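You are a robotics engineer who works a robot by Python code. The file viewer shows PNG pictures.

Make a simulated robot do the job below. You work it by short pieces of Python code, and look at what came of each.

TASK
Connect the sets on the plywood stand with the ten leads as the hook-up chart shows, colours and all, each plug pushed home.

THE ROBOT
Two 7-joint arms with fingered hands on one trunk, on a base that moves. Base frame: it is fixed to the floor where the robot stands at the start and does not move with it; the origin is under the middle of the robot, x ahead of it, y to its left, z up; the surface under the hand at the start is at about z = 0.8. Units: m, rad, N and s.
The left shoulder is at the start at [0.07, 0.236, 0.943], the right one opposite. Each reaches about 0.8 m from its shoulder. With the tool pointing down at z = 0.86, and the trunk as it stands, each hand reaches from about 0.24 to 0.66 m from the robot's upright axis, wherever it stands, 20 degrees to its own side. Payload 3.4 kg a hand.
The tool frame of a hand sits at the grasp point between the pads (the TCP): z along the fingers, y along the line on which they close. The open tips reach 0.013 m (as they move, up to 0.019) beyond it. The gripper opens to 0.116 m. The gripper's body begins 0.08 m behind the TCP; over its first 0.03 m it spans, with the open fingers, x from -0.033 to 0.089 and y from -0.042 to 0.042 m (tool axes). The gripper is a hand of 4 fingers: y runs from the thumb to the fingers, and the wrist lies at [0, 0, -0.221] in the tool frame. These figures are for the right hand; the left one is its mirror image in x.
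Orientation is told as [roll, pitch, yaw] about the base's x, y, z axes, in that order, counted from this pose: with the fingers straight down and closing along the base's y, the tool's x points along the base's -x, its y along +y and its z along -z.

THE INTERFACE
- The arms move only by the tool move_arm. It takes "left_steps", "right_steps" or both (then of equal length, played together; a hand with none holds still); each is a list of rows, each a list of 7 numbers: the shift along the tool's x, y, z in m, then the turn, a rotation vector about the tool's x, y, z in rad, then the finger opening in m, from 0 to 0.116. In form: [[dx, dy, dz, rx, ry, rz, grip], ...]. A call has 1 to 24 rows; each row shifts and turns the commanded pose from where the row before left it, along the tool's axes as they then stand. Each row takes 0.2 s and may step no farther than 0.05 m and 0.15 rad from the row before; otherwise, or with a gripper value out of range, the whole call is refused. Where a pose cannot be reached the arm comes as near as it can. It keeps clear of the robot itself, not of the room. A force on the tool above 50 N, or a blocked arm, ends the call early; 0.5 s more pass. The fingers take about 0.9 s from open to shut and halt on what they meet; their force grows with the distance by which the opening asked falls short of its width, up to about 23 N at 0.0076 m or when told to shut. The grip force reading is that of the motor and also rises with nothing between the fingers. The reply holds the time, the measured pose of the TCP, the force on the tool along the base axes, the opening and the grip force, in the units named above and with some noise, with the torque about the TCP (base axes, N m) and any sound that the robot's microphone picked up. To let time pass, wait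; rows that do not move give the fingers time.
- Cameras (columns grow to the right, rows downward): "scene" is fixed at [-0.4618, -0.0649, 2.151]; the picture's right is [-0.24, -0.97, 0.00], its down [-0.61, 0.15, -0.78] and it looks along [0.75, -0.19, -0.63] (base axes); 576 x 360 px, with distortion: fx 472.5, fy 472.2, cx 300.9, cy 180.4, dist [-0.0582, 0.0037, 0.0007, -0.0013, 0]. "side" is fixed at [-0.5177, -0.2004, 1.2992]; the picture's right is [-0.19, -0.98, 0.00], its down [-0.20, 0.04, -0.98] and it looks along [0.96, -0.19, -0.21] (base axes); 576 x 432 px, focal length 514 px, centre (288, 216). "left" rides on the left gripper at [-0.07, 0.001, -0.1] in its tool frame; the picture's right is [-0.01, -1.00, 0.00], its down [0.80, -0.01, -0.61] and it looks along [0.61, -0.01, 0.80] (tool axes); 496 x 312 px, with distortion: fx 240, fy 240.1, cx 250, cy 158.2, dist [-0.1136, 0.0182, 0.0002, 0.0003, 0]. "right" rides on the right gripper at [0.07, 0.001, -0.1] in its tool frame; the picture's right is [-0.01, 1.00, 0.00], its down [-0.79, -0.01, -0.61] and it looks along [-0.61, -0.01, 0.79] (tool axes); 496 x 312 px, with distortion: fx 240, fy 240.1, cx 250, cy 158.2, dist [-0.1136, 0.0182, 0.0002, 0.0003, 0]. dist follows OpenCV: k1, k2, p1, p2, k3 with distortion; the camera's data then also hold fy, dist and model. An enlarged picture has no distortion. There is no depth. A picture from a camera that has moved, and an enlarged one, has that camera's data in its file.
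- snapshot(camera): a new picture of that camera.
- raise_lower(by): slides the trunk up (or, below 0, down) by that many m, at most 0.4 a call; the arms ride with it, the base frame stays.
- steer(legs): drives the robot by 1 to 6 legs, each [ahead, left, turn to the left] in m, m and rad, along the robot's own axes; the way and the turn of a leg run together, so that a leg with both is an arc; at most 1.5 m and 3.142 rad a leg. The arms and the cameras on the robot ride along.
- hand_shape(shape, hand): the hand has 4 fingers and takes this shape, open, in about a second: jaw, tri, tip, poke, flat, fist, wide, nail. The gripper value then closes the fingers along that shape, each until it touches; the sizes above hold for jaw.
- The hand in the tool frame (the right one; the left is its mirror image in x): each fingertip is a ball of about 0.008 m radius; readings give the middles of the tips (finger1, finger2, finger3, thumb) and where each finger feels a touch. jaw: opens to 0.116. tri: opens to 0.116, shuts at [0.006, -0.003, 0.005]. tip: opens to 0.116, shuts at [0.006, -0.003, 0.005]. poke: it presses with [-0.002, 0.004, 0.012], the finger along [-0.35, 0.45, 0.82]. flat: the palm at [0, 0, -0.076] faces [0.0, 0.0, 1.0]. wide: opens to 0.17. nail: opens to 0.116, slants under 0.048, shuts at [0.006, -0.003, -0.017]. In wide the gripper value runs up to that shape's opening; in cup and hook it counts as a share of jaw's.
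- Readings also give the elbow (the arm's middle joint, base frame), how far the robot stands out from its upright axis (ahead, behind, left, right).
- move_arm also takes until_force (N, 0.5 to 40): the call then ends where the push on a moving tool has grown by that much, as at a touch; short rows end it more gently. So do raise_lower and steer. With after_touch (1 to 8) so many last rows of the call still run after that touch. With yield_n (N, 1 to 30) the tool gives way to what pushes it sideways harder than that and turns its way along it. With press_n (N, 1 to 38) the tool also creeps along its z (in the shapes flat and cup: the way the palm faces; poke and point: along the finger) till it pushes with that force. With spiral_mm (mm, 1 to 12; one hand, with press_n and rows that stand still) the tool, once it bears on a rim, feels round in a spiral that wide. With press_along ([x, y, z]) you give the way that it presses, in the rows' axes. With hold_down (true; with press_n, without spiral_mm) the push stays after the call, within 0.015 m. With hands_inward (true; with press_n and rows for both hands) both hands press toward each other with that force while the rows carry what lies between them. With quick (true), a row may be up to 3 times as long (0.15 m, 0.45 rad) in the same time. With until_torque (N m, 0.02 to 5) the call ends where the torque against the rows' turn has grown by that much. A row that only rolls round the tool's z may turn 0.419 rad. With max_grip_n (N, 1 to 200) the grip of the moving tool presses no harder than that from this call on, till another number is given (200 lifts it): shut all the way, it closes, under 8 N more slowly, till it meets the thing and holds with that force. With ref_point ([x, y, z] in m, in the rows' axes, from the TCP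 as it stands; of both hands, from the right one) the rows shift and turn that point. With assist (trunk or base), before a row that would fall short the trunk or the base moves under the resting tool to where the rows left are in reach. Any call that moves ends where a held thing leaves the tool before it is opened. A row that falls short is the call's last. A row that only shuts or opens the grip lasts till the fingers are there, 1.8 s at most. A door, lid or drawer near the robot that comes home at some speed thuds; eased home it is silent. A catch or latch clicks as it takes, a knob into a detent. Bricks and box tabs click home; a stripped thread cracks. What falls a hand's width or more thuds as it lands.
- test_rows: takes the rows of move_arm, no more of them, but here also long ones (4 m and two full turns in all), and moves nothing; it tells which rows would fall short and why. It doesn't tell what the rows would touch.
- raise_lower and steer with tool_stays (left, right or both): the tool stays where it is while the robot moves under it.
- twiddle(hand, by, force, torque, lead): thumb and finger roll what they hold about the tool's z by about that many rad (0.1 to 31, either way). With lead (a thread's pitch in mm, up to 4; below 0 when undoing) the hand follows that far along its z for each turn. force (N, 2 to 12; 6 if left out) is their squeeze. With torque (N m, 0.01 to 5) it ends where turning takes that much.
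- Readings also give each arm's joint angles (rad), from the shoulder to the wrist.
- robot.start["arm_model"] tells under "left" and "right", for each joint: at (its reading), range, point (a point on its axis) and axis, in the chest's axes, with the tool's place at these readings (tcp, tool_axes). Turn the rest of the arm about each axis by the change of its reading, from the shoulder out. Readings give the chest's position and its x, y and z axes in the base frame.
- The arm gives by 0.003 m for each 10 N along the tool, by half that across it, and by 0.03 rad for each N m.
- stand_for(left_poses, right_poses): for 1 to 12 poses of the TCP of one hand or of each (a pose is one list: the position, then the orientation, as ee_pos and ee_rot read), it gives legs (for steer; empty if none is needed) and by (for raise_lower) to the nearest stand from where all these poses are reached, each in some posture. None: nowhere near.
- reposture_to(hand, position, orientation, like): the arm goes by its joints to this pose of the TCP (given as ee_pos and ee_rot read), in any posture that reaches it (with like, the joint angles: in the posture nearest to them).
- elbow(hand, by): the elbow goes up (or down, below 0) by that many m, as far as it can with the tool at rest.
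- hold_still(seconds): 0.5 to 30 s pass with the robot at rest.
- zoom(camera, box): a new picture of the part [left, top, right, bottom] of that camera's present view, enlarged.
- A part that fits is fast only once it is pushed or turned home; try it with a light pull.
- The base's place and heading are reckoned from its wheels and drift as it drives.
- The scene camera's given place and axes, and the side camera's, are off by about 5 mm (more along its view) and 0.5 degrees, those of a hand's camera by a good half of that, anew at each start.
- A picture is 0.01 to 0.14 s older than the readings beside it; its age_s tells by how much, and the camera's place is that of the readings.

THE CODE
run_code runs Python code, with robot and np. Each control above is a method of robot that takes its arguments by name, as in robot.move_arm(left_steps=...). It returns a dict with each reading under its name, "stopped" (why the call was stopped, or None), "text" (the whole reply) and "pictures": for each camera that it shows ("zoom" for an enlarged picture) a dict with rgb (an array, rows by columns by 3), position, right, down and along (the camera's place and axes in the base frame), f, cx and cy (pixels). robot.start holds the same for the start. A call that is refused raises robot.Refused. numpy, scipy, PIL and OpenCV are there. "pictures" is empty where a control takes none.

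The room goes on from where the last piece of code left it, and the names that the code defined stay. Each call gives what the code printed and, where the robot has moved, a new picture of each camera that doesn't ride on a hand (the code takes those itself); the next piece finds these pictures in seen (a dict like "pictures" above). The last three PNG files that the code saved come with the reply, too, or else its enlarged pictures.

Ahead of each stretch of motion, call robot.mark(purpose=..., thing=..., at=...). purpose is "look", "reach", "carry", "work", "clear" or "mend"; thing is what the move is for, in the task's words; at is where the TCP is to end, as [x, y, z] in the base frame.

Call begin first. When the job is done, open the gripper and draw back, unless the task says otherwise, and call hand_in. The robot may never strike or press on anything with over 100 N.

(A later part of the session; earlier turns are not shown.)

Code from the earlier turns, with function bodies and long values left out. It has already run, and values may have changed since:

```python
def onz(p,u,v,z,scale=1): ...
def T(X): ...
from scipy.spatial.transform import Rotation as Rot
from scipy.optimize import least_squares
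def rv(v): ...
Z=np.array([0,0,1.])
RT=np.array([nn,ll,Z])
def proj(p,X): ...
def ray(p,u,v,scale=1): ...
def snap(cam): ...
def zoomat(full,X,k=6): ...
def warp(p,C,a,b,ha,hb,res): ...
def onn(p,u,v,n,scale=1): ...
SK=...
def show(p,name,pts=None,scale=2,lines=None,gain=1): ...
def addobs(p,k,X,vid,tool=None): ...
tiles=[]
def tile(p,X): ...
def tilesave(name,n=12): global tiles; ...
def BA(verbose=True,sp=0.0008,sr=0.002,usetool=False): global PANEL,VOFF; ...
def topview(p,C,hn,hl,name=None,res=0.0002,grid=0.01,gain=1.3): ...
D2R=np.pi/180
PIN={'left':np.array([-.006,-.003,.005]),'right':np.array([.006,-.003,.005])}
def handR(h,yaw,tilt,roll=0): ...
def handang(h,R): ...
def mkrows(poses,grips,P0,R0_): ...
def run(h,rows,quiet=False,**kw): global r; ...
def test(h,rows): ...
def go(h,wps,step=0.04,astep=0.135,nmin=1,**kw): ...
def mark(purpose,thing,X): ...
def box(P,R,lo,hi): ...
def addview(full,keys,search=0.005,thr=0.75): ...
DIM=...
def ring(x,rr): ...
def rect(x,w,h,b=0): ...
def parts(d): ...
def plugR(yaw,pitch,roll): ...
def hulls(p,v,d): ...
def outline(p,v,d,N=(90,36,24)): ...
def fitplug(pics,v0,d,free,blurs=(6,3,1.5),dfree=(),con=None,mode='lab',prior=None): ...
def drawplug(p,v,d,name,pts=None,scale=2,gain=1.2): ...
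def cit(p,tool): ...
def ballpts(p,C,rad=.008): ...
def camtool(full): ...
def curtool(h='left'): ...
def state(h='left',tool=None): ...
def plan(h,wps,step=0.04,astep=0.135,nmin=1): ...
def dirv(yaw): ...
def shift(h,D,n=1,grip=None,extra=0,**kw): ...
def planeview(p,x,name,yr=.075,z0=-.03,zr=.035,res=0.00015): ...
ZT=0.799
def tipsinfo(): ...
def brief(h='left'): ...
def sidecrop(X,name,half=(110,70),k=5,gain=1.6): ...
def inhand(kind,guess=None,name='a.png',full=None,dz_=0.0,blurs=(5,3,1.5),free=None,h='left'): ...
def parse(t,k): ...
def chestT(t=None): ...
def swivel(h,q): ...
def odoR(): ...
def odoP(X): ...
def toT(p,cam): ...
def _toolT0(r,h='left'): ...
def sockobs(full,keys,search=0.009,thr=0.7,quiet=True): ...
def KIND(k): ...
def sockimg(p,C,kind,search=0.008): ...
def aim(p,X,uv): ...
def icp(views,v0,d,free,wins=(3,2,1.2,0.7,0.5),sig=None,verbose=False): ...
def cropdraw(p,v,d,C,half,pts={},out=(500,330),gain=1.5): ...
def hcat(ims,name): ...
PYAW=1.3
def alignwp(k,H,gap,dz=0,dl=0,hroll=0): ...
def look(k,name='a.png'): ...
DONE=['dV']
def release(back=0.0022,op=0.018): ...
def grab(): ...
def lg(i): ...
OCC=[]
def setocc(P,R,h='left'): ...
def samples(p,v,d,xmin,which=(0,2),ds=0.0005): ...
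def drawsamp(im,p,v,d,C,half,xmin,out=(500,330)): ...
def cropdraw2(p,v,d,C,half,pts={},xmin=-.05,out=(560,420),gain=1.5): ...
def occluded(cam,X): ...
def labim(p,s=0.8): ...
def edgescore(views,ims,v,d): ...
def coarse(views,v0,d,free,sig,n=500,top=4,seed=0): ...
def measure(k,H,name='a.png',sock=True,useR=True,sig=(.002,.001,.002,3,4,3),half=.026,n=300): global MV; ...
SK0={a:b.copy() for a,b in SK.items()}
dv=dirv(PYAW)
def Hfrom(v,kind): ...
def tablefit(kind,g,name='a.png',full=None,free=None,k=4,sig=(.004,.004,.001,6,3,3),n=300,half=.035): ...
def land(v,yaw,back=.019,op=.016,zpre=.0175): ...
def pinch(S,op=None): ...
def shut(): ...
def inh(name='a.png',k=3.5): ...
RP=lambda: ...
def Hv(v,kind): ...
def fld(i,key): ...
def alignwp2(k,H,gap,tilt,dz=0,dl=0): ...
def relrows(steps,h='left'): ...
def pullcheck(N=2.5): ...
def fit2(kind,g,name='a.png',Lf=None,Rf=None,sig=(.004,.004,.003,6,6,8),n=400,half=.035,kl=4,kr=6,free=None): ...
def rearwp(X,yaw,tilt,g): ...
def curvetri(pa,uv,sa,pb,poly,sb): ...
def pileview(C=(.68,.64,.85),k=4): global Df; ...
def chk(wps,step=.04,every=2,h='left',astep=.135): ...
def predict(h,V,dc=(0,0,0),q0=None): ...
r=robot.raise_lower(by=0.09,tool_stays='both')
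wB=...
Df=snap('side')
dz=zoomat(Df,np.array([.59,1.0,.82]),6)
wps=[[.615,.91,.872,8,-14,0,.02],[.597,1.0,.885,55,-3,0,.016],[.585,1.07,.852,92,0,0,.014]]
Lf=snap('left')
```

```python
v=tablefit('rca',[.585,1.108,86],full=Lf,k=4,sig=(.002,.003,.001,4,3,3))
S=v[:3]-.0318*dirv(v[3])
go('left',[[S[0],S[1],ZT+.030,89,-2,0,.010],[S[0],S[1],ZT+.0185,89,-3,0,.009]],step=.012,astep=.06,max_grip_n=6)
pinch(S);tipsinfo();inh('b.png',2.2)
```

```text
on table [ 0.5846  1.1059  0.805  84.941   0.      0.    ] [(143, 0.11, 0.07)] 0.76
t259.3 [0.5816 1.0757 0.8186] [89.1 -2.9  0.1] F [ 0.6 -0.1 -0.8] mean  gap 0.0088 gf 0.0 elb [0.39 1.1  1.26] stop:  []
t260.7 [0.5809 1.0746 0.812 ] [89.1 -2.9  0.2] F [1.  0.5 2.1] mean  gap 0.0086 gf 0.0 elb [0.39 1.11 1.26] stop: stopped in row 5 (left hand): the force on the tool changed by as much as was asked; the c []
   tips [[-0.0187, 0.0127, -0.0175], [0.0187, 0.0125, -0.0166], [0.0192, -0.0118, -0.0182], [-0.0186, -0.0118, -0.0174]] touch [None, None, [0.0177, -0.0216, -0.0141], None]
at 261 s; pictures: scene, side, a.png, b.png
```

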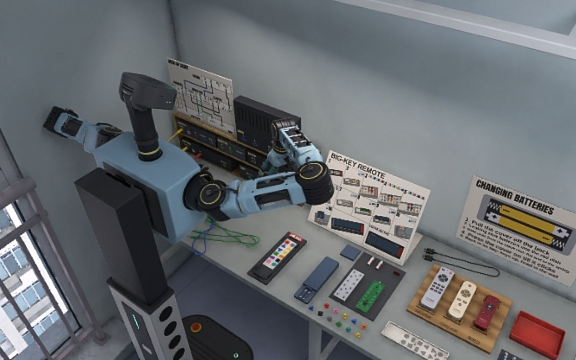

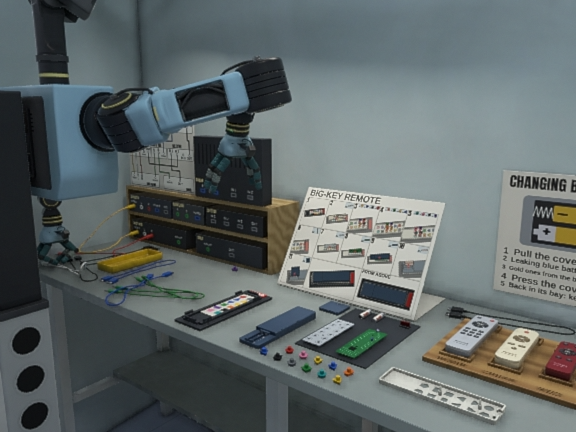

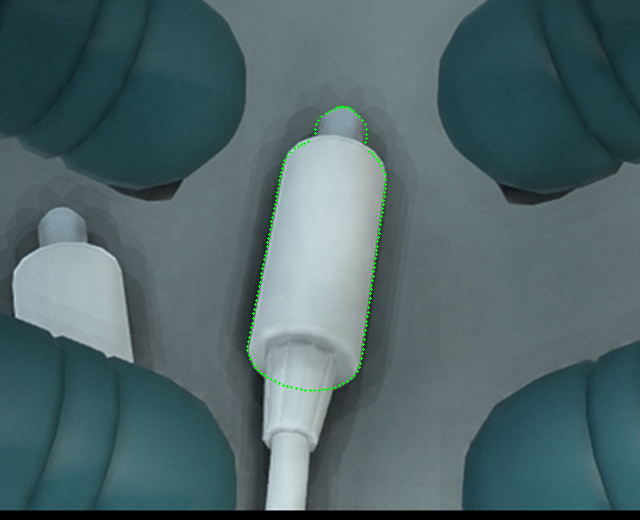

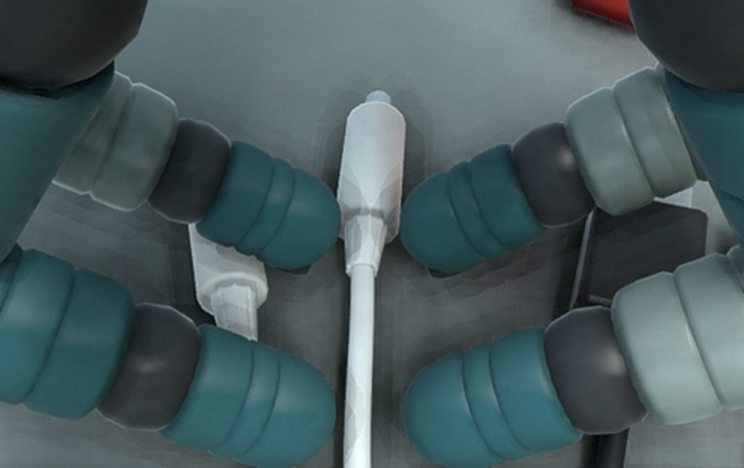

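```python
shift('left',[0,0,-.001],n=1,grip=.036);tipsinfo();inh('b.png',2.2)
```

```text
t261.6 [0.5817 1.0741 0.8112] [89.1 -2.9  0.1] F [ 0.2 -0.6  0.4] mean  gap 0.0351 gf 0.0 elb [0.4  1.11 1.26] stop:  []
   tips [[-0.0192, 0.0258, -0.0171], [0.0188, 0.0249, -0.0168], [0.019, -0.0251, -0.0169], [-0.0189, -0.0249, -0.0166]] touch None
at 262 s; pictures: scene, side, b.png
```

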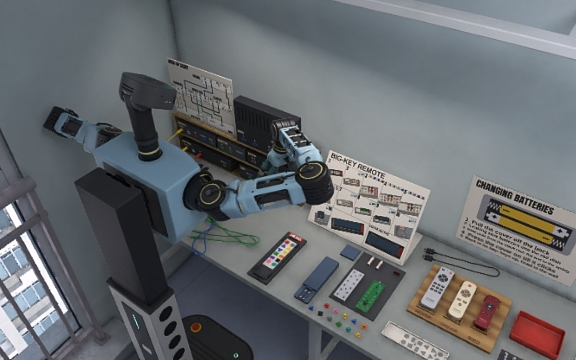

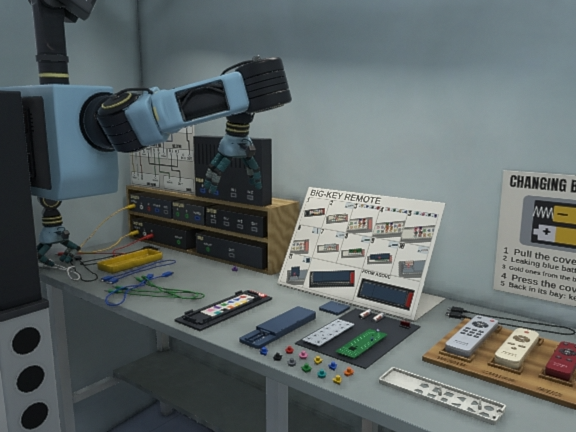

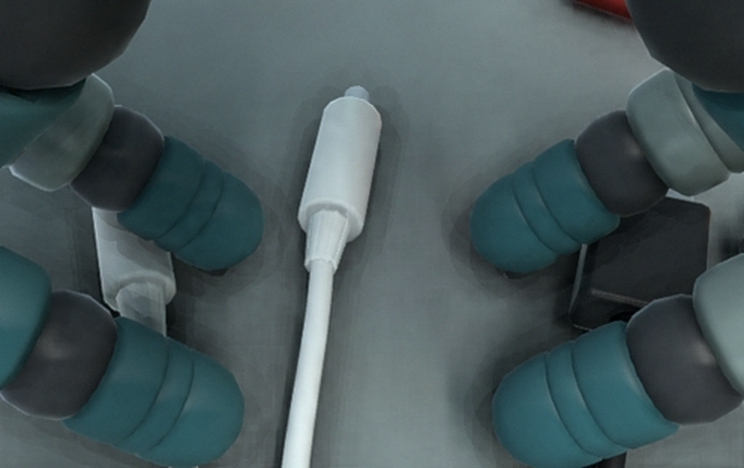

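```python
def firm(press=4):
    shift('left',[0,0,0],n=1,grip=0.0,press_n=press,max_grip_n=6,extra=2);tipsinfo()
    shift('left',[0,0,0],n=5,grip=0.0,max_grip_n=22);tipsinfo()
shift('left',[-.002,.0005,.0005],n=1,grip=.012)
shift('left',[0,0,-.006],n=3,until_force=3);tipsinfo();inh('a.png',2.2)
if state()[0][2]<.8102:
    firm();inh('b.png',2.2)
```

```text
t262.5 [0.5794 1.0736 0.8115] [89.2 -3.   0. ] F [-0.5 -0.1  0.4] mean  gap 0.0178 gf 3.4 elb [0.39 1.11 1.26] stop:  []
t264.0 [0.5794 1.0746 0.8082] [89.2 -2.9  0.1] F [-0.3  0.1  2.2] mean  gap 0.0125 gf 0.1 elb [0.4  1.1  1.26] stop: stopped in row 3 (left hand): the force on the tool changed by as much as was asked; the c []
   tips [[-0.019, 0.0135, -0.0175], [0.0196, 0.014, -0.0184], [0.0185, -0.0141, -0.0179], [-0.0193, -0.0143, -0.0179]] touch [None, [0.0232, 0.0102, -0.0096], [0.0225, -0.0109, -0.0088], None]
t265.5 [0.5804 1.0729 0.8065] [89.2 -3.   0.1] F [-0.2  0.1  3.3] mean [0.2 0.7 3.6] gap 0.0001 gf 6.2 elb [0.4  1.1  1.26] stop:  []
   tips [[-0.0187, 0.0069, -0.016], [0.0191, 0.0091, -0.0182], [0.0198, -0.0087, -0.0177], [-0.0186, -0.0062, -0.0158]] touch [None, [0.0202, 0.0043, -0.0158], [0.0203, -0.0035, -0.0161], None]
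t266.7 [0.5788 1.0728 0.8074] [89.2 -2.8  0.2] F [-0.1 -1.   4.4] mean [ 0.3 -0.4  3.6] gap 0.0001 gf 21.7 elb [0.4  1.1  1.26] stop:  []
   tips [[-0.0194, 0.0056, -0.0167], [0.0187, 0.0074, -0.0196], [0.0197, -0.0059, -0.0193], [-0.019, -0.0054, -0.0172]] touch [None, [0.0209, 0.0034, -0.014], [0.019, -0.0019, -0.0137], None]
at 267 s; pictures: scene, side, a.png, b.png
```

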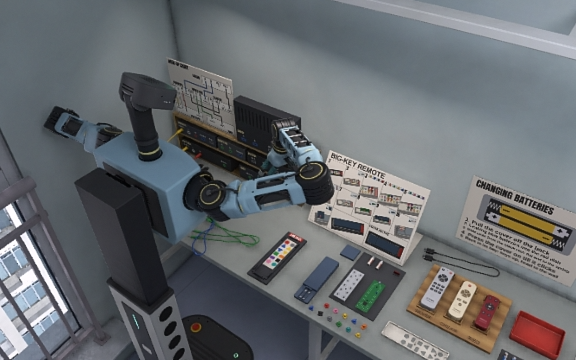

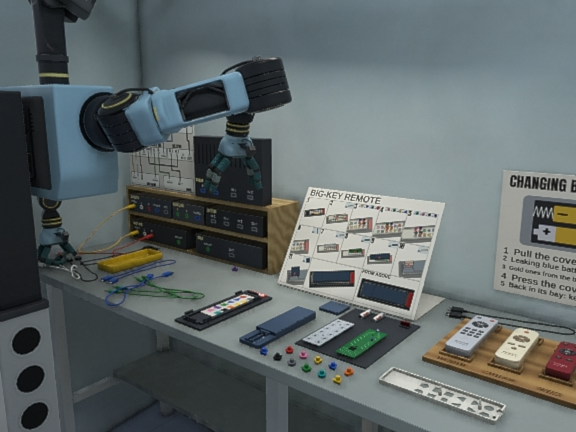

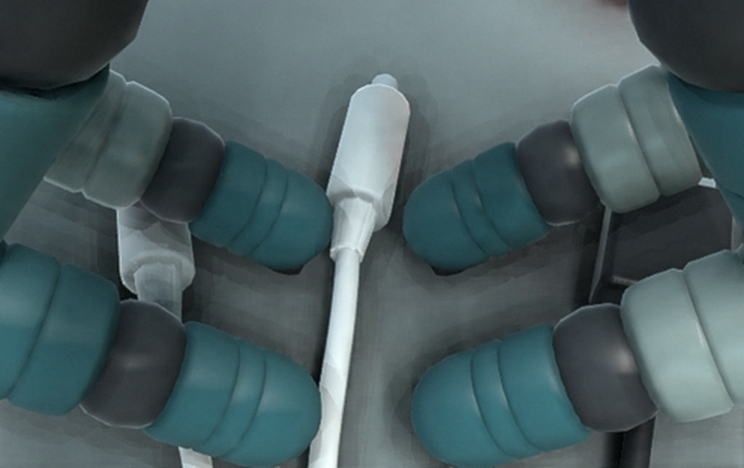

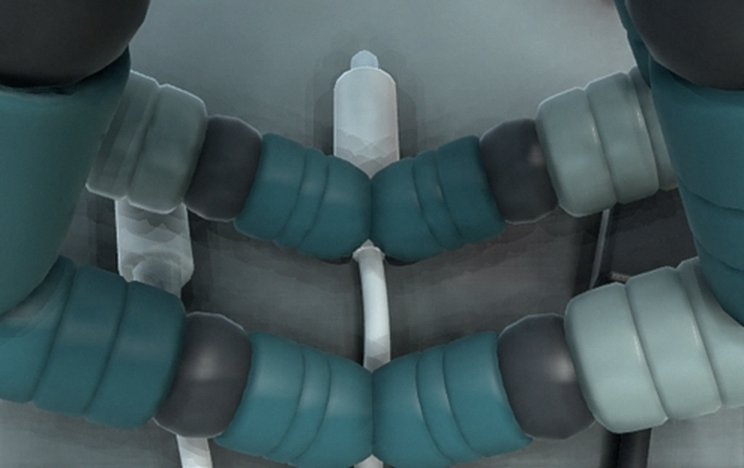

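```python
AIM={}
def measure(k,H,name='a.png',sock=True,useR=True,sig=(.0025,.001,.002,3,4,3),half=.028,n=300,thr=.55):
    global MV
    kind=KIND(k);d=DIM[kind];Lf=snap('left');P,R=camtool(Lf);setocc(P,R)
    e=Rot.from_matrix(R@H['R']).as_euler('ZYX',degrees=True);v0=np.r_[P+R@H['front'],e[0],-e[1],e[2]]
    pr=None
    if useR:
        Rf=snap('right');C=(SK[k]+v0[:3])/2-[.005,0,0];pr=zoomat(Rf,C,float(np.clip(np.linalg.norm(C-Rf['position'])*13,3,6)))
        if sock: uv,s_=sockimg(pr,SK[k],kind)
    if sock:
        o=sockobs(Lf,[k],search=0.006,thr=thr);tiles.clear()
        if k in o:
            Y,ps=o[k];dr=Y-ps['position'];dr/=np.linalg.norm(dr);X0=SK0[k]
            def f(t):
                X=Y+dr*t[0]*.001;res=[(X[0]-X0[0])/.002,(X[2]-X0[2])/.0012]
                if useR and s_>.6: res+=list((proj(pr,X)-uv)/pr['f']*np.linalg.norm(X-pr['position'])/.002)
                return res
            Y=Y+dr*least_squares(f,[0.]).x[0]*.001;print('socket off prior by',np.round((Y-X0)*1000,1));SK[k]=Y
        else: print('socket not found')
        if useR:
            mm=np.linalg.norm(SK[k]-pr['position'])/pr['f']*1000;print('right cam socket off (mm)',np.round((uv-proj(pr,SK[k]))*mm,1),round(s_,2))
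            d0=ray(pr,*uv)[1];d1=SK[k]-pr['position'];d1/=np.linalg.norm(d1);AIM['R']=rv(np.cross(d0,d1))
    Cl=v0[:3]-.004*dirv(v0[3]);pl=zoomat(Lf,Cl,3.6);views=[(pl,-0.03,0.15)]
    if useR:
        for a_ in('right','down','along'): pr[a_]=AIM['R']@pr[a_]
        views.append((pr,-0.03,0.25))
    v,rms,sc=coarse(views,v0,d,[0,1,2,3,4] if 'r' in d else [0,1,2,3,4,5],sig,n=n);MV=views
    H2=dict(front=R.T@(v[:3]-P),R=R.T@plugR(*v[3:6]),kind=kind);e=Rot.from_matrix(np.diag([1,-1,-1])@H2['R']).as_euler('ZYX',degrees=True)
    tip=v[:3]+plugR(*v[3:6])[:,0]*d['Lt'];dv=dirv(PYAW);D=SK[k]-tip
    print('in hand',np.round((H2['front']-PIN['left'])*1000,1),np.round(e*[1,-1,1],1),'| world ang',np.round(v[3:],1),'| socket-tip (ahead,left,up)',np.round(np.array([D@dv,D@np.cross(Z,dv),D[2]])*1000,1),rms,round(sc,2))
    ims=[cropdraw2(pl,v,d,Cl+[0,0,.004],half,{k:SK[k]},-.03)]
    if pr is not None: ims.append(cropdraw2(pr,v,d,(SK[k]+v[:3])/2-[.008,0,0],.04,{k:SK[k]},-.03))
    hcat(ims,name);return H2,v
def Hg(x,z,pitch,kind,y=0,yaw=0,roll=0): return dict(front=PIN['left']+np.array([x,y,z])*.001,R=np.diag([1,-1,-1])@plugR(yaw,pitch,roll),kind=kind)
k='dL';SK[k]=np.array([.926,1.070,.8342]);SK0[k]=SK[k].copy()
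pre=[*(SK[k]-dirv(PYAW)*.066+[0,0,.002]),PYAW,3,0,0]
mark('carry','white lead to disc player L socket',pre)
shift('left',[0,0,.024],n=4);tipsinfo()
wps=[[.61,1.065,.862,72,0,0,0],[.70,1.05,.875,32,1,0,0],[.80,1.06,.86,6,3,0,0],pre]
if r.get('left_touch') and r['left_touch'][1] and r['left_touch'][2]:
    go('left',wps,step=.025);tipsinfo()
    H,v=measure(k,Hg(33,2,3,'rca'))
else: inh()
```

```text
t267.9 [0.5784 1.0732 0.8308] [89.2 -2.9  0.1] F [0.2 1.4 0.2] mean  gap 0.0001 gf 22.1 elb [0.38 1.1  1.27] stop:  []
   tips [[-0.0194, 0.0056, -0.0167], [0.0187, 0.0074, -0.0196], [0.0197, -0.0059, -0.0193], [-0.019, -0.0054, -0.0172]] touch [None, [0.0212, 0.0032, -0.0141], [0.0202, -0.0019, -0.0137], None]
t272.9 [0.8598 1.0647 0.8351] [1.  2.7 0.1] F [ 0.  -0.3 -0.1] mean  gap 0.0001 gf 22.1 elb [0.56 1.05 1.19] stop:  []
   tips [[-0.0194, 0.0056, -0.0167], [0.0187, 0.0074, -0.0196], [0.0197, -0.0059, -0.0193], [-0.0197, -0.0049, -0.0167]] touch [None, [0.0211, 0.0023, -0.0136], [0.0212, -0.0017, -0.0124], None]
socket off prior by [-0.4  0.5 -1.6]
right cam socket off (mm) [ 2.  -0.3] 0.81
in hand [33.7 -0.6  0.1] [0.5 7.1 0. ] | world ang [1.5 9.8 0.1] | socket-tip (ahead,left,up) [22.9  3.8 -5.5] [(93, 0.05, -0.0), (106, 0.28, 0.23)] 1.33
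at 273 s; pictures: scene, side, a.png
```

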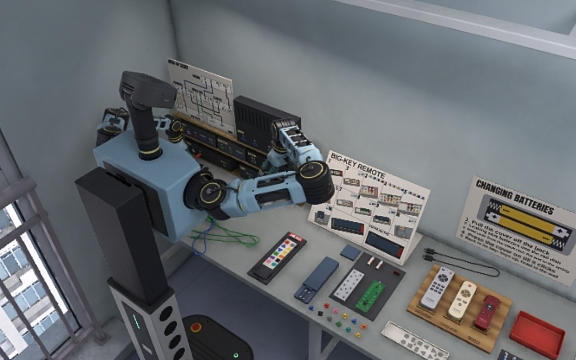

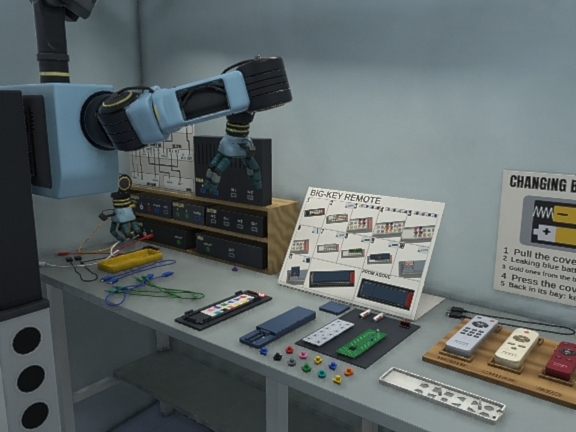

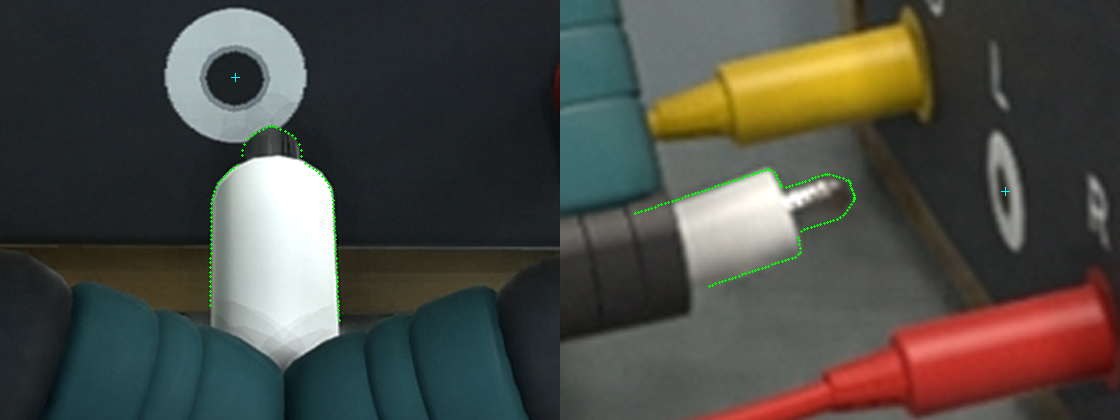

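```python
def tipoff(k,H):
    P,R=curtool();d=DIM[H['kind']];ax=R@H['R'][:,0];rt=d.get('rt',.002);c=P+R@H['front']+ax*(d['Lt']-rt);D=SK[k]-c
    return np.array([D@dv-rt,D@np.cross(Z,dv),D[2]])*1000,np.degrees(np.arcsin(ax[2]))
def start(k,H,depth=5.5,F=5,fix=(0,0)):
    o,pit=tipoff(k,H);print('before start',np.round(o,1),round(pit,1))
    tot=o[0]+depth;a1=max(.5,min(2.,o[0]-1.5));n=int(np.ceil((tot-a1)/2.2))
    run('left',relrows([(a1,o[1]+fix[0],o[2]+fix[1],0)]+[((tot-a1)/n,0,0,0)]*n),until_force=F)
    o,pit=tipoff(k,H);print('after start',np.round(o,1),round(pit,1));tipsinfo();return o
def home(k,H,F=18,tilt=4,far=26):
    o,pit=tipoff(k,H);p,a=state();L=(H['front'][0]-PIN['left'][0])*1000+DIM[H['kind']]['Lt']*1000-3
    up=L*np.sin(pit*D2R)+o[2];dt=max(0,tilt-a[1]);p0=p
    run('left',relrows([(1,0,up*.45,dt*.4),(1.5,0,up*.4,dt*.4),(2.5,0,up*.15,dt*.2)]+[(3,0,0,0)]*int((far-5)/3)),until_force=F);tipsinfo();print('went',np.round((state()[0]-p0)*1000,1))
w=alignwp2(k,H,.005,0);mark('carry','white lead to disc player L socket',w)
go('left',[w],step=.008,astep=.05)
mark('work','white plug into disc player L socket',state()[0]+dv*.015+Z*.005)
o=start(k,H);look(k)
```

```text
t274.2 [0.8776 1.0682 0.8344] [ 1.   0.2 -0.1] F [ 0.3  0.  -0.9] mean  gap 0.0001 gf 22.0 elb [0.59 1.02 1.18] stop:  []
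before start [ 4.9  0.7 -2.6] 7.3
t276.0 [0.8862 1.0709 0.8304] [1.1 0.3 0.1] F [-4.1  0.1  0.3] mean  gap 0.0001 gf 22.2 elb [0.6  1.01 1.17] stop: stopped in row 5 (left hand): the force on the tool changed by as much as was asked; the c []
after start [-3.7 -1.8  1.3] 7.4
   tips [[-0.0194, 0.0056, -0.0167], [0.0187, 0.0074, -0.0196], [0.0197, -0.0059, -0.0193], [-0.0197, -0.0049, -0.0167]] touch [None, [0.021, 0.0026, -0.0127], [0.0202, -0.0024, -0.0131], None]
at 276 s; pictures: scene, side, a.png
```

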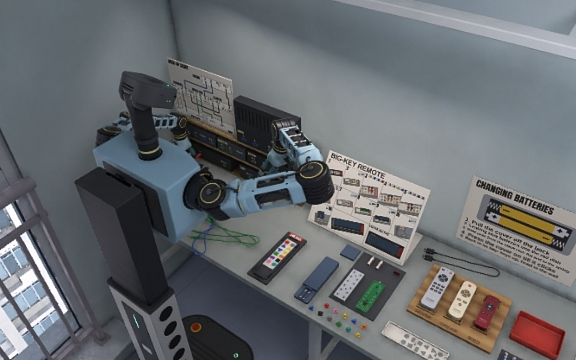

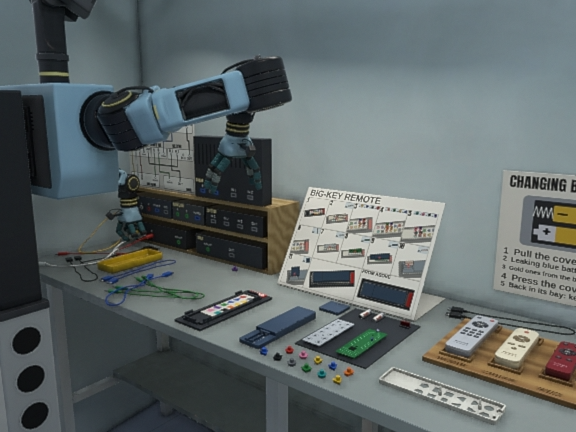

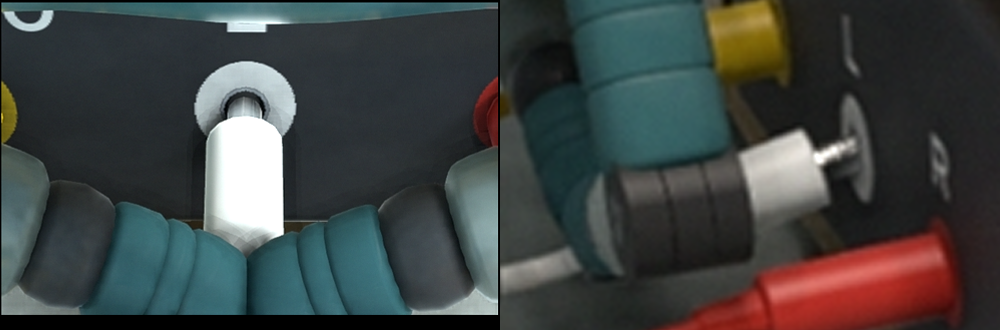

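```python
home(k,H)
if 'snap' in r['text']: pullcheck(3)
look(k)
```

```text
t278.0 [0.8906 1.0714 0.8354] [ 0.8  3.9 -0. ] F [-9.6  1.   0.1] mean  gap 0.0001 gf 21.9 elb [0.59 1.02 1.18] stop: stopped in row 7 (left hand): the force on the tool changed by as much as was asked; the c []
   tips [[-0.0194, 0.0056, -0.0167], [0.0189, 0.0071, -0.0202], [0.0192, -0.0061, -0.0194], [-0.0197, -0.0049, -0.0167]] touch [None, [0.0224, 0.0039, -0.0122], [0.0213, -0.0025, -0.0122], None]
went [4.4 0.5 5. ]
at 278 s; pictures: scene, side, a.png
```

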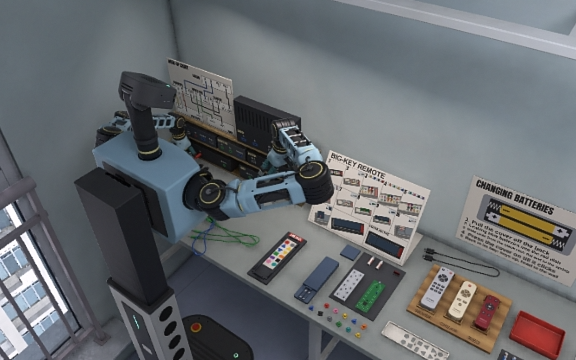

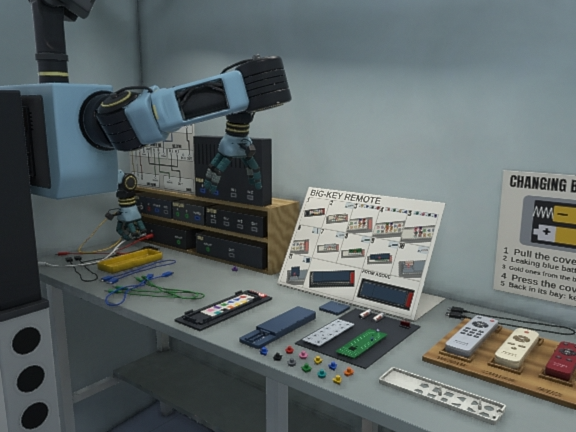

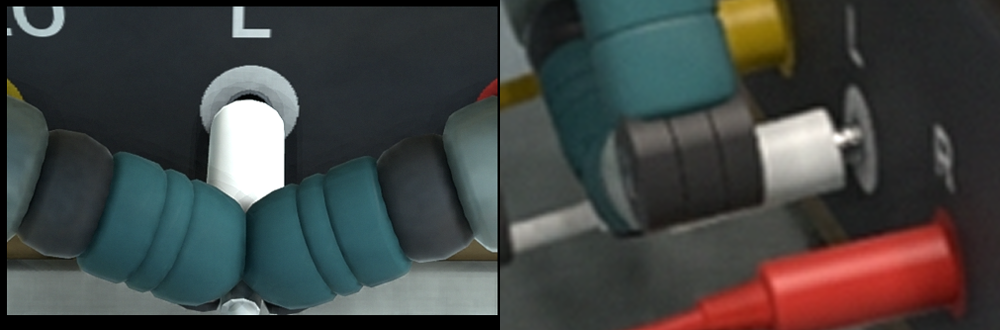

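```python
print(r['stopped']);print(RT@np.array(r['left_wrist_force']),RT@np.array(r['left_wrist_torque']))
P,R=curtool();Rf=snap('right');pr=zoomat(Rf,P+R@np.array([.03,0,-.06]),4);show(pr,'b.png',scale=2,gain=1.5)
Df=snap('side');sidecrop(P+R@np.array([.03,0,-.06]),'a.png',half=(150,130),k=3,gain=1.8)
```

```text
stopped in row 7 (left hand): the force on the tool changed by as much as was asked; the commanded pose now lies on the row's line, as far along as the tool got
[-9.5775  0.9651  0.1   ] [-0.0011 -0.1703  0.06  ]
at 278 s; pictures: b.png, a.png
```

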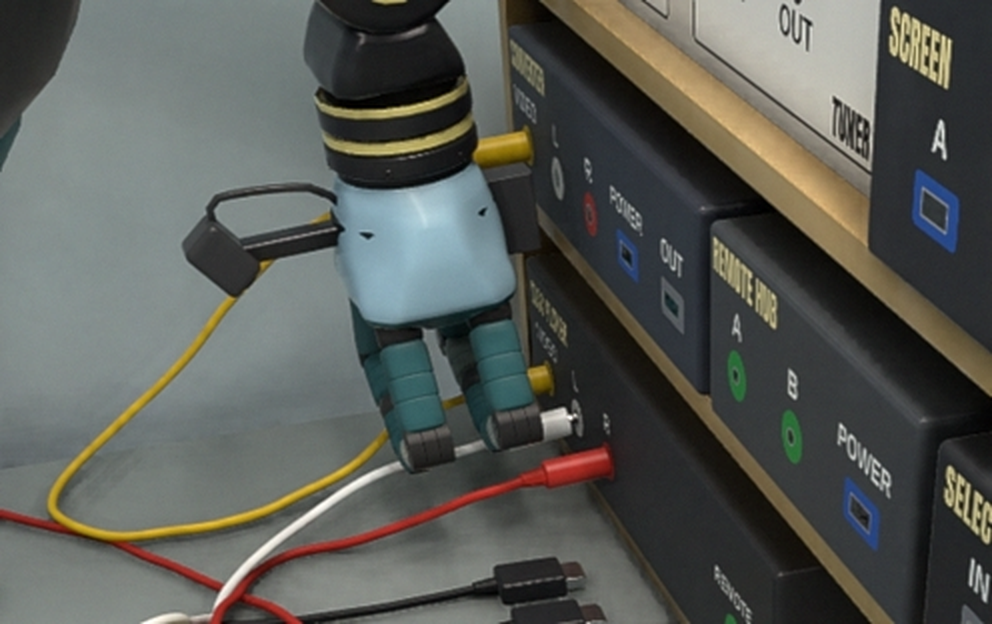

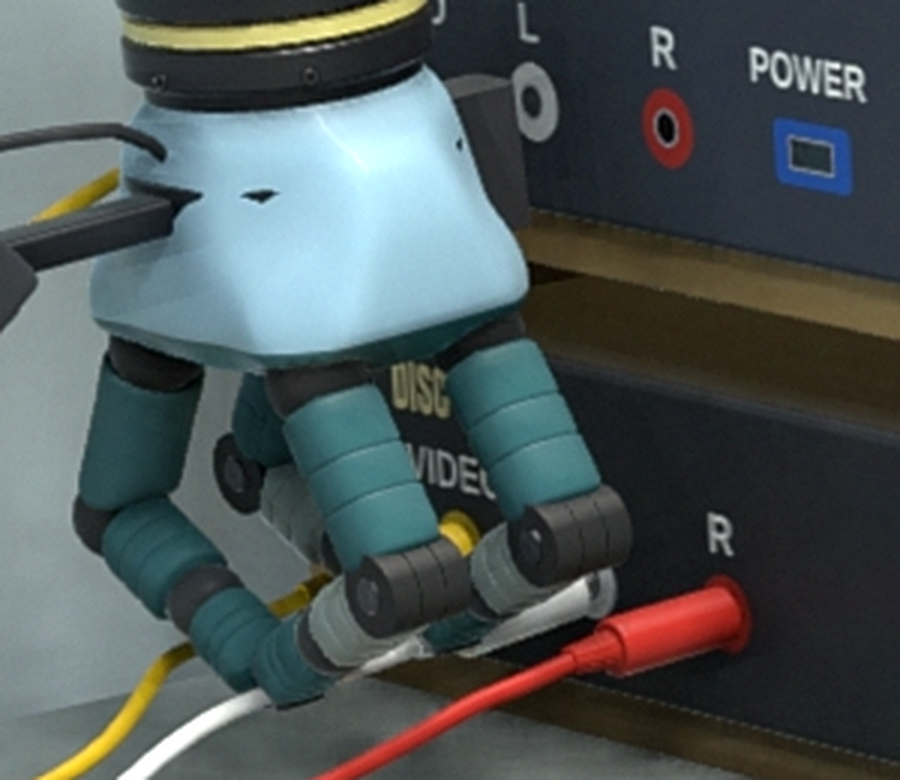

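```python
p0=state()[0]
run('left',relrows([(2.5,0,0,0)]*6),until_force=18);tipsinfo();print('went',np.round((state()[0]-p0)*1000,1))
if 'snap' in r['text']: pullcheck(3)
look(k)
```

```text
t279.6 [0.8896 1.0707 0.8339] [0.6 3.7 0.1] F [-13.7  -0.3   1.4] mean  gap 0.0001 gf 22.0 elb [0.59 1.02 1.17] stop: stopped in row 5 (left hand): the force on the tool changed by as much as was asked; the c []
   tips [[-0.0194, 0.0056, -0.0167], [0.0189, 0.0071, -0.0202], [0.0192, -0.0061, -0.0194], [-0.0197, -0.0049, -0.0167]] touch [None, [0.0216, 0.0038, -0.0125], [0.0221, -0.0029, -0.012], None]
went [-1.  -0.6 -1.4]
at 283 s; pictures: scene, side, a.png
```

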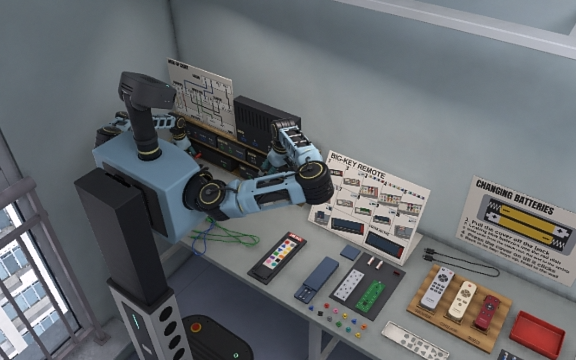

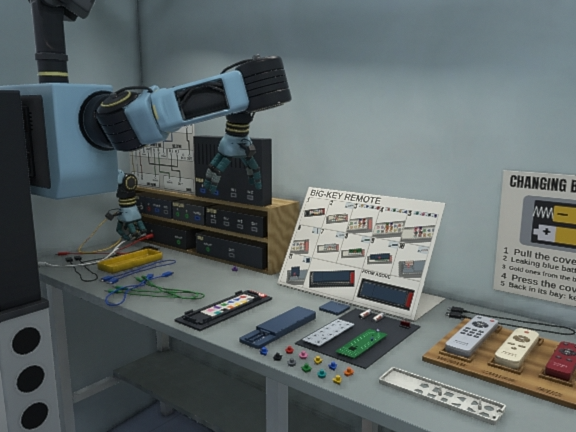

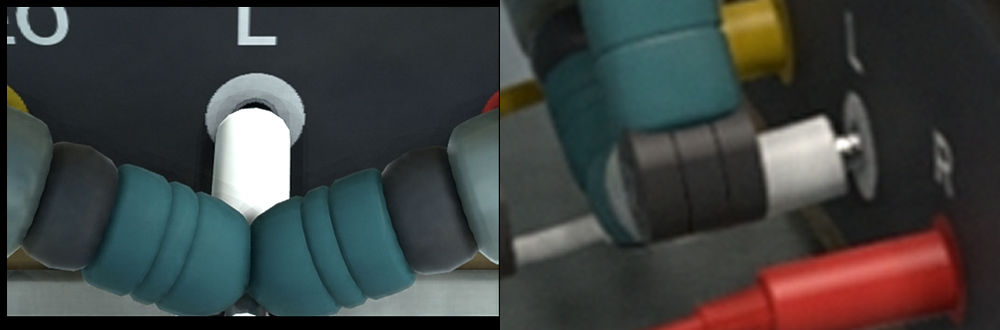

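```python
print(RT@np.array(r['left_wrist_force']),RT@np.array(r['left_wrist_torque']))
H2,v=measure(k,Hfrom(np.r_[SK[k]-dv*.004,PYAW,4,0],'rca'),sock=False,sig=(.001,.0007,.001,2,3,2),n=150)
pr=MV[1][0];OCC.clear()
vr,rms,sc=coarse([(pr,-.05,.25)],np.r_[SK['dR']+[0,0,-.001],PYAW,0,0],DIM['rca'],[0,2,4],(.002,.001,.002,2,3,2),n=150);print('red',vr,rms)
```

```text
[-13.6666  -0.2715   1.4   ] [-0.0239 -0.243  -0.06  ]
in hand [32.2  1.1  3.9] [-1.6  0.3 -0.2] | world ang [-1.   3.9  0. ] | socket-tip (ahead,left,up) [-5.8  0.7  0.1] [(69, 0.07, -0.01), (80, 0.19, 0.04)] 1.33
red [0.9275 1.024  0.8341 1.3    2.7577 0.    ] [(144, 0.17, 0.09)]
at 287 s; pictures: a.png
```

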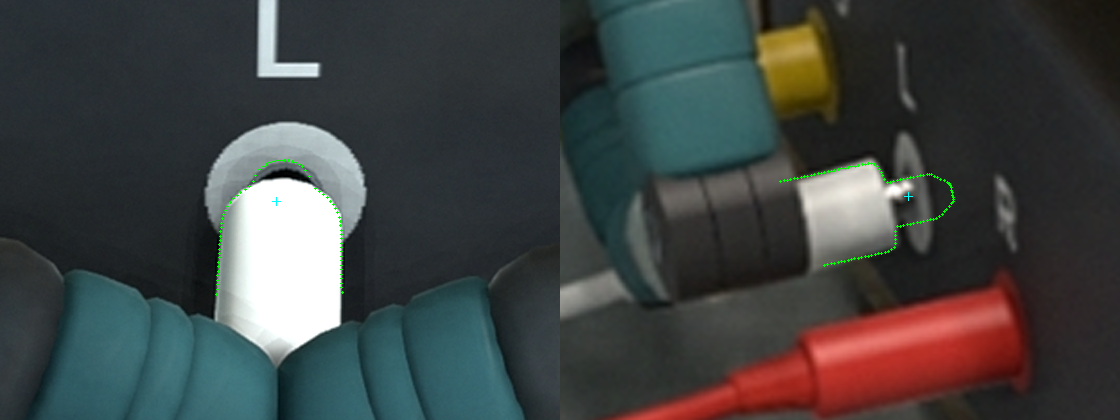

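```python
p0=state()[0]
run('left',relrows([(-3,-.7,2,0),(0,-.5,1.8,0),(0,0,0,0)]));print('went',np.round((state()[0]-p0)*1000,1))
run('left',relrows([(2,0,0,0)]*7),until_force=20);tipsinfo();print('went',np.round((state()[0]-p0)*1000,1))
look(k)
```

```text
t291.5 [0.8905 1.0702 0.8371] [0.8 3.5 0.1] F [-2.8  0.4 -2. ] mean  gap 0.0001 gf 22.2 elb [0.59 1.02 1.18] stop:  []
went [ 1.  -0.6  3.3]
t293.3 [0.8913 1.0708 0.8358] [0.7 3.3 0.1] F [-8.8 -0.1 -0.4] mean  gap 0.0001 gf 22.1 elb [0.59 1.02 1.18] stop: stopped in row 6 (left hand): the force on the tool changed by as much as was asked; the c []
   tips [[-0.0194, 0.0056, -0.0167], [0.0189, 0.0071, -0.0202], [0.0192, -0.0061, -0.0194], [-0.0188, -0.005, -0.0165]] touch [None, [0.0216, 0.0037, -0.012], [0.0219, -0.0031, -0.0115], None]
went [1.7 0.  2. ]
at 293 s; pictures: scene, side, a.png
```

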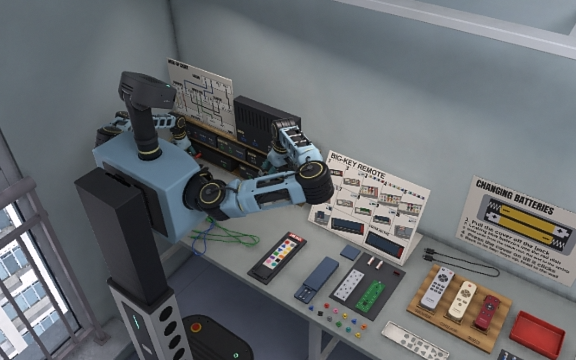

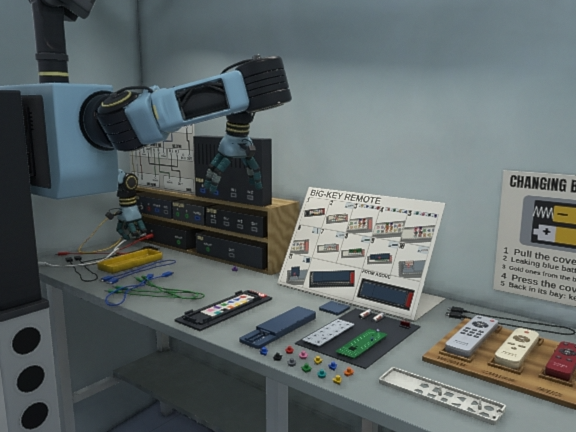

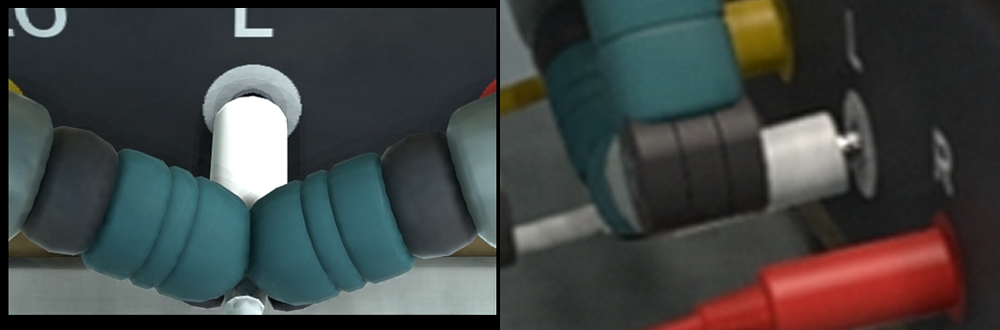

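```python
p0=state()[0]
run('left',relrows([(-1,0,.3,2.5),(0,0,.3,2.5)]))
R=curtool()[1]
run('left',[[0,0,0,0,0,0,0]]*4,press_n=24,press_along=[float(x) for x in R.T@dv]);tipsinfo();print('went',np.round((state()[0]-p0)*1000,1),'torque',RT@np.array(r['left_wrist_torque']))
look(k)
```

```text
t294.1 [0.8908 1.0708 0.8362] [0.8 8.1 0. ] F [-6.2 -0.6 -2.9] mean  gap 0.0001 gf 21.6 elb [0.57 1.03 1.18] stop:  []
t295.2 [0.8904 1.0708 0.837 ] [0.5 7.9 0.1] F [-18.6  -1.3  -2.8] mean [-14.   -0.8  -2.5] gap 0.0001 gf 21.7 elb [0.58 1.03 1.18] stop:  []
   tips [[-0.0194, 0.0056, -0.0167], [0.0194, 0.0075, -0.0174], [0.0192, -0.0061, -0.0194], [-0.0188, -0.005, -0.0165]] touch [None, [0.0226, 0.0043, -0.0107], [0.0216, -0.003, -0.0118], None]
went [-0.9 -0.1  1.2] torque [ 0.0445 -0.1171 -0.09  ]
at 295 s; pictures: scene, side, a.png
```

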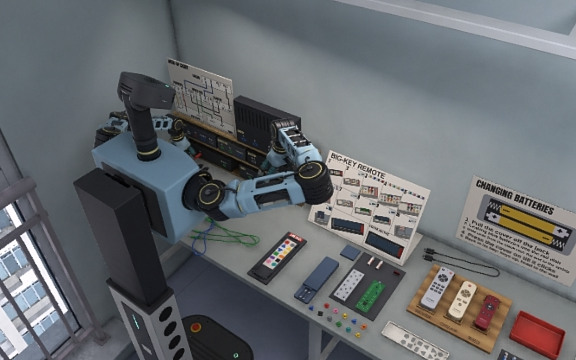

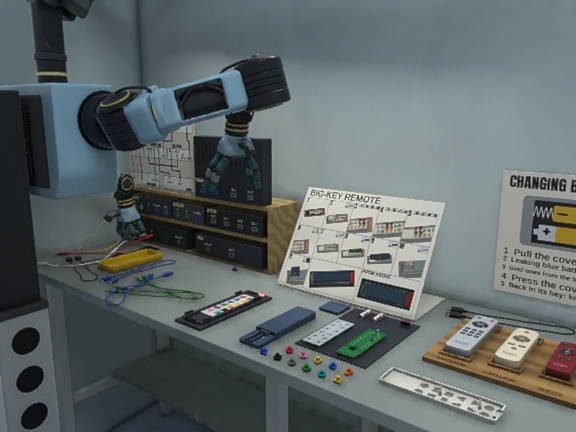

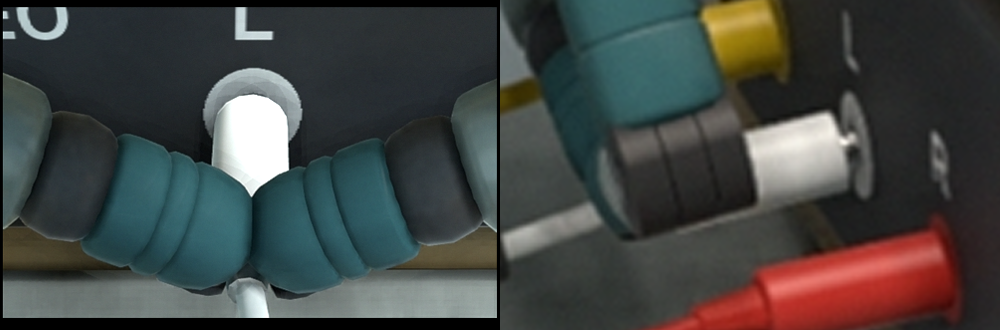

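```python
R=curtool()[1];p0=state()[0]
run('left',relrows([(0,0,-.7,0)])+[[0,0,0,0,0,0,0]]*7,press_n=31,press_along=[float(x) for x in R.T@dv]);tipsinfo();print('went',np.round((state()[0]-p0)*1000,1),'torque',RT@np.array(r['left_wrist_torque']))
look(k)
```

```text
t297.1 [0.8933 1.0714 0.8357] [0.3 8.2 0.4] F [-32.5  -4.1  -2.9] mean [-27.5  -2.7  -1.9] gap 0.0001 gf 22.0 elb [0.58 1.03 1.18] stop:  ['heard: snap']
   tips [[-0.0194, 0.0056, -0.0167], [0.0194, 0.0075, -0.0174], [0.0192, -0.0061, -0.0194], [-0.0188, -0.005, -0.0165]] touch [None, [0.0216, 0.0035, -0.0111], [0.0223, -0.003, -0.0125], None]
went [ 3.   0.7 -1.3] torque [ 0.0683 -0.3352 -0.16  ]
at 297 s; pictures: scene, side, a.png
```

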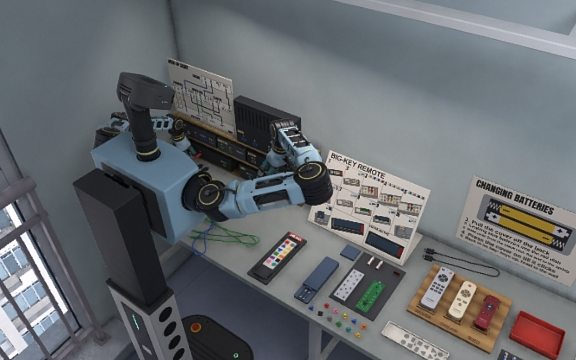

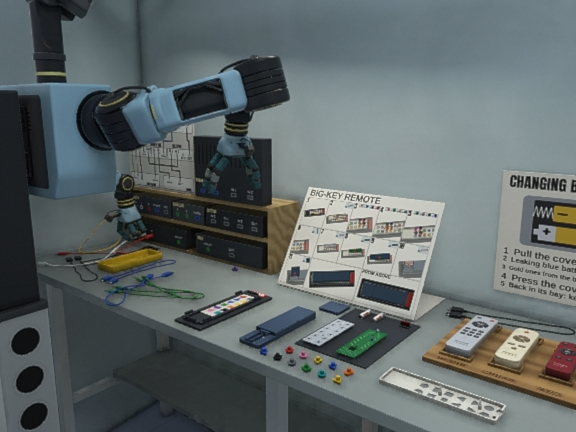

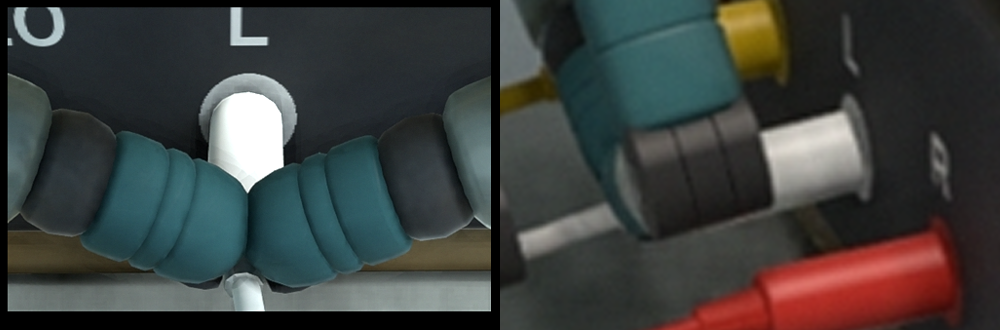

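```python
def pullcheck(N=2.5):
    R=curtool()[1];p0=state()[0];F=-(RT@np.array(r['left_wrist_force']))@dv
    if F>6: shift('left',-dv*(F-2)/2600,n=2)
    F=-(RT@np.array(r['left_wrist_force']))@dv
    shift('left',-dv*max(0,F+N)/2500,n=1,extra=2)
    print('pull %.1f N, gave %.1f mm'%((RT@np.array(r['left_mean force']))@dv,(state()[0]-p0)@dv*1000))
pullcheck()
```

```text
t298.0 [0.8941 1.0702 0.8371] [1.  8.4 0.2] F [-3.6  1.5 -1. ] mean  gap 0.0001 gf 22.2 elb [0.57 1.04 1.18] stop:  []
t298.7 [0.8939 1.0698 0.8374] [1.  8.3 0.1] F [4.8 1.  0.2] mean [3.7 0.6 0.7] gap 0.0001 gf 22.1 elb [0.57 1.04 1.18] stop:  []
pull 3.7 N, gave 0.6 mm
at 299 s; pictures: scene, side
```

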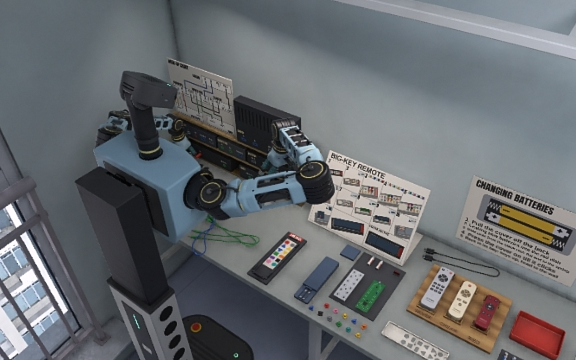

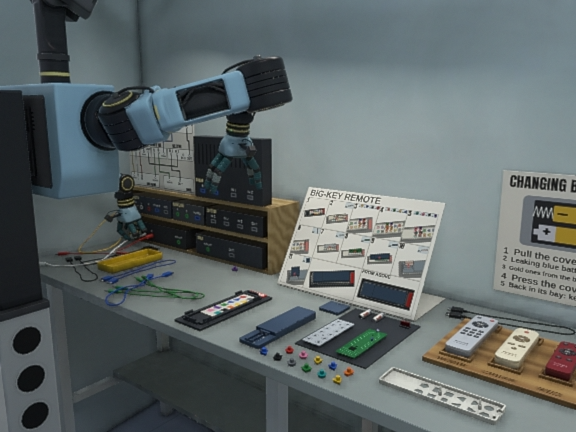

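```python
mark('clear','white lead',state()[0]+[-.03,0,.04])
release(back=.001,op=.016);brief();DONE.append(k)
Df=snap('side');dz=zoomat(Df,np.array([.66,1.05,.82]),5);show(dz,'b.png',scale=1.7,gain=1.6)
look(k)
```

```text
t300.0 [0.8924 1.07   0.8376] [0.9 8.5 0.3] F [ 0.2 -0.1 -0.5] mean  gap 0.0162 gf 0.0 elb [0.57 1.04 1.18] stop:  []
at 300 s; pictures: scene, side, b.png, a.png
```

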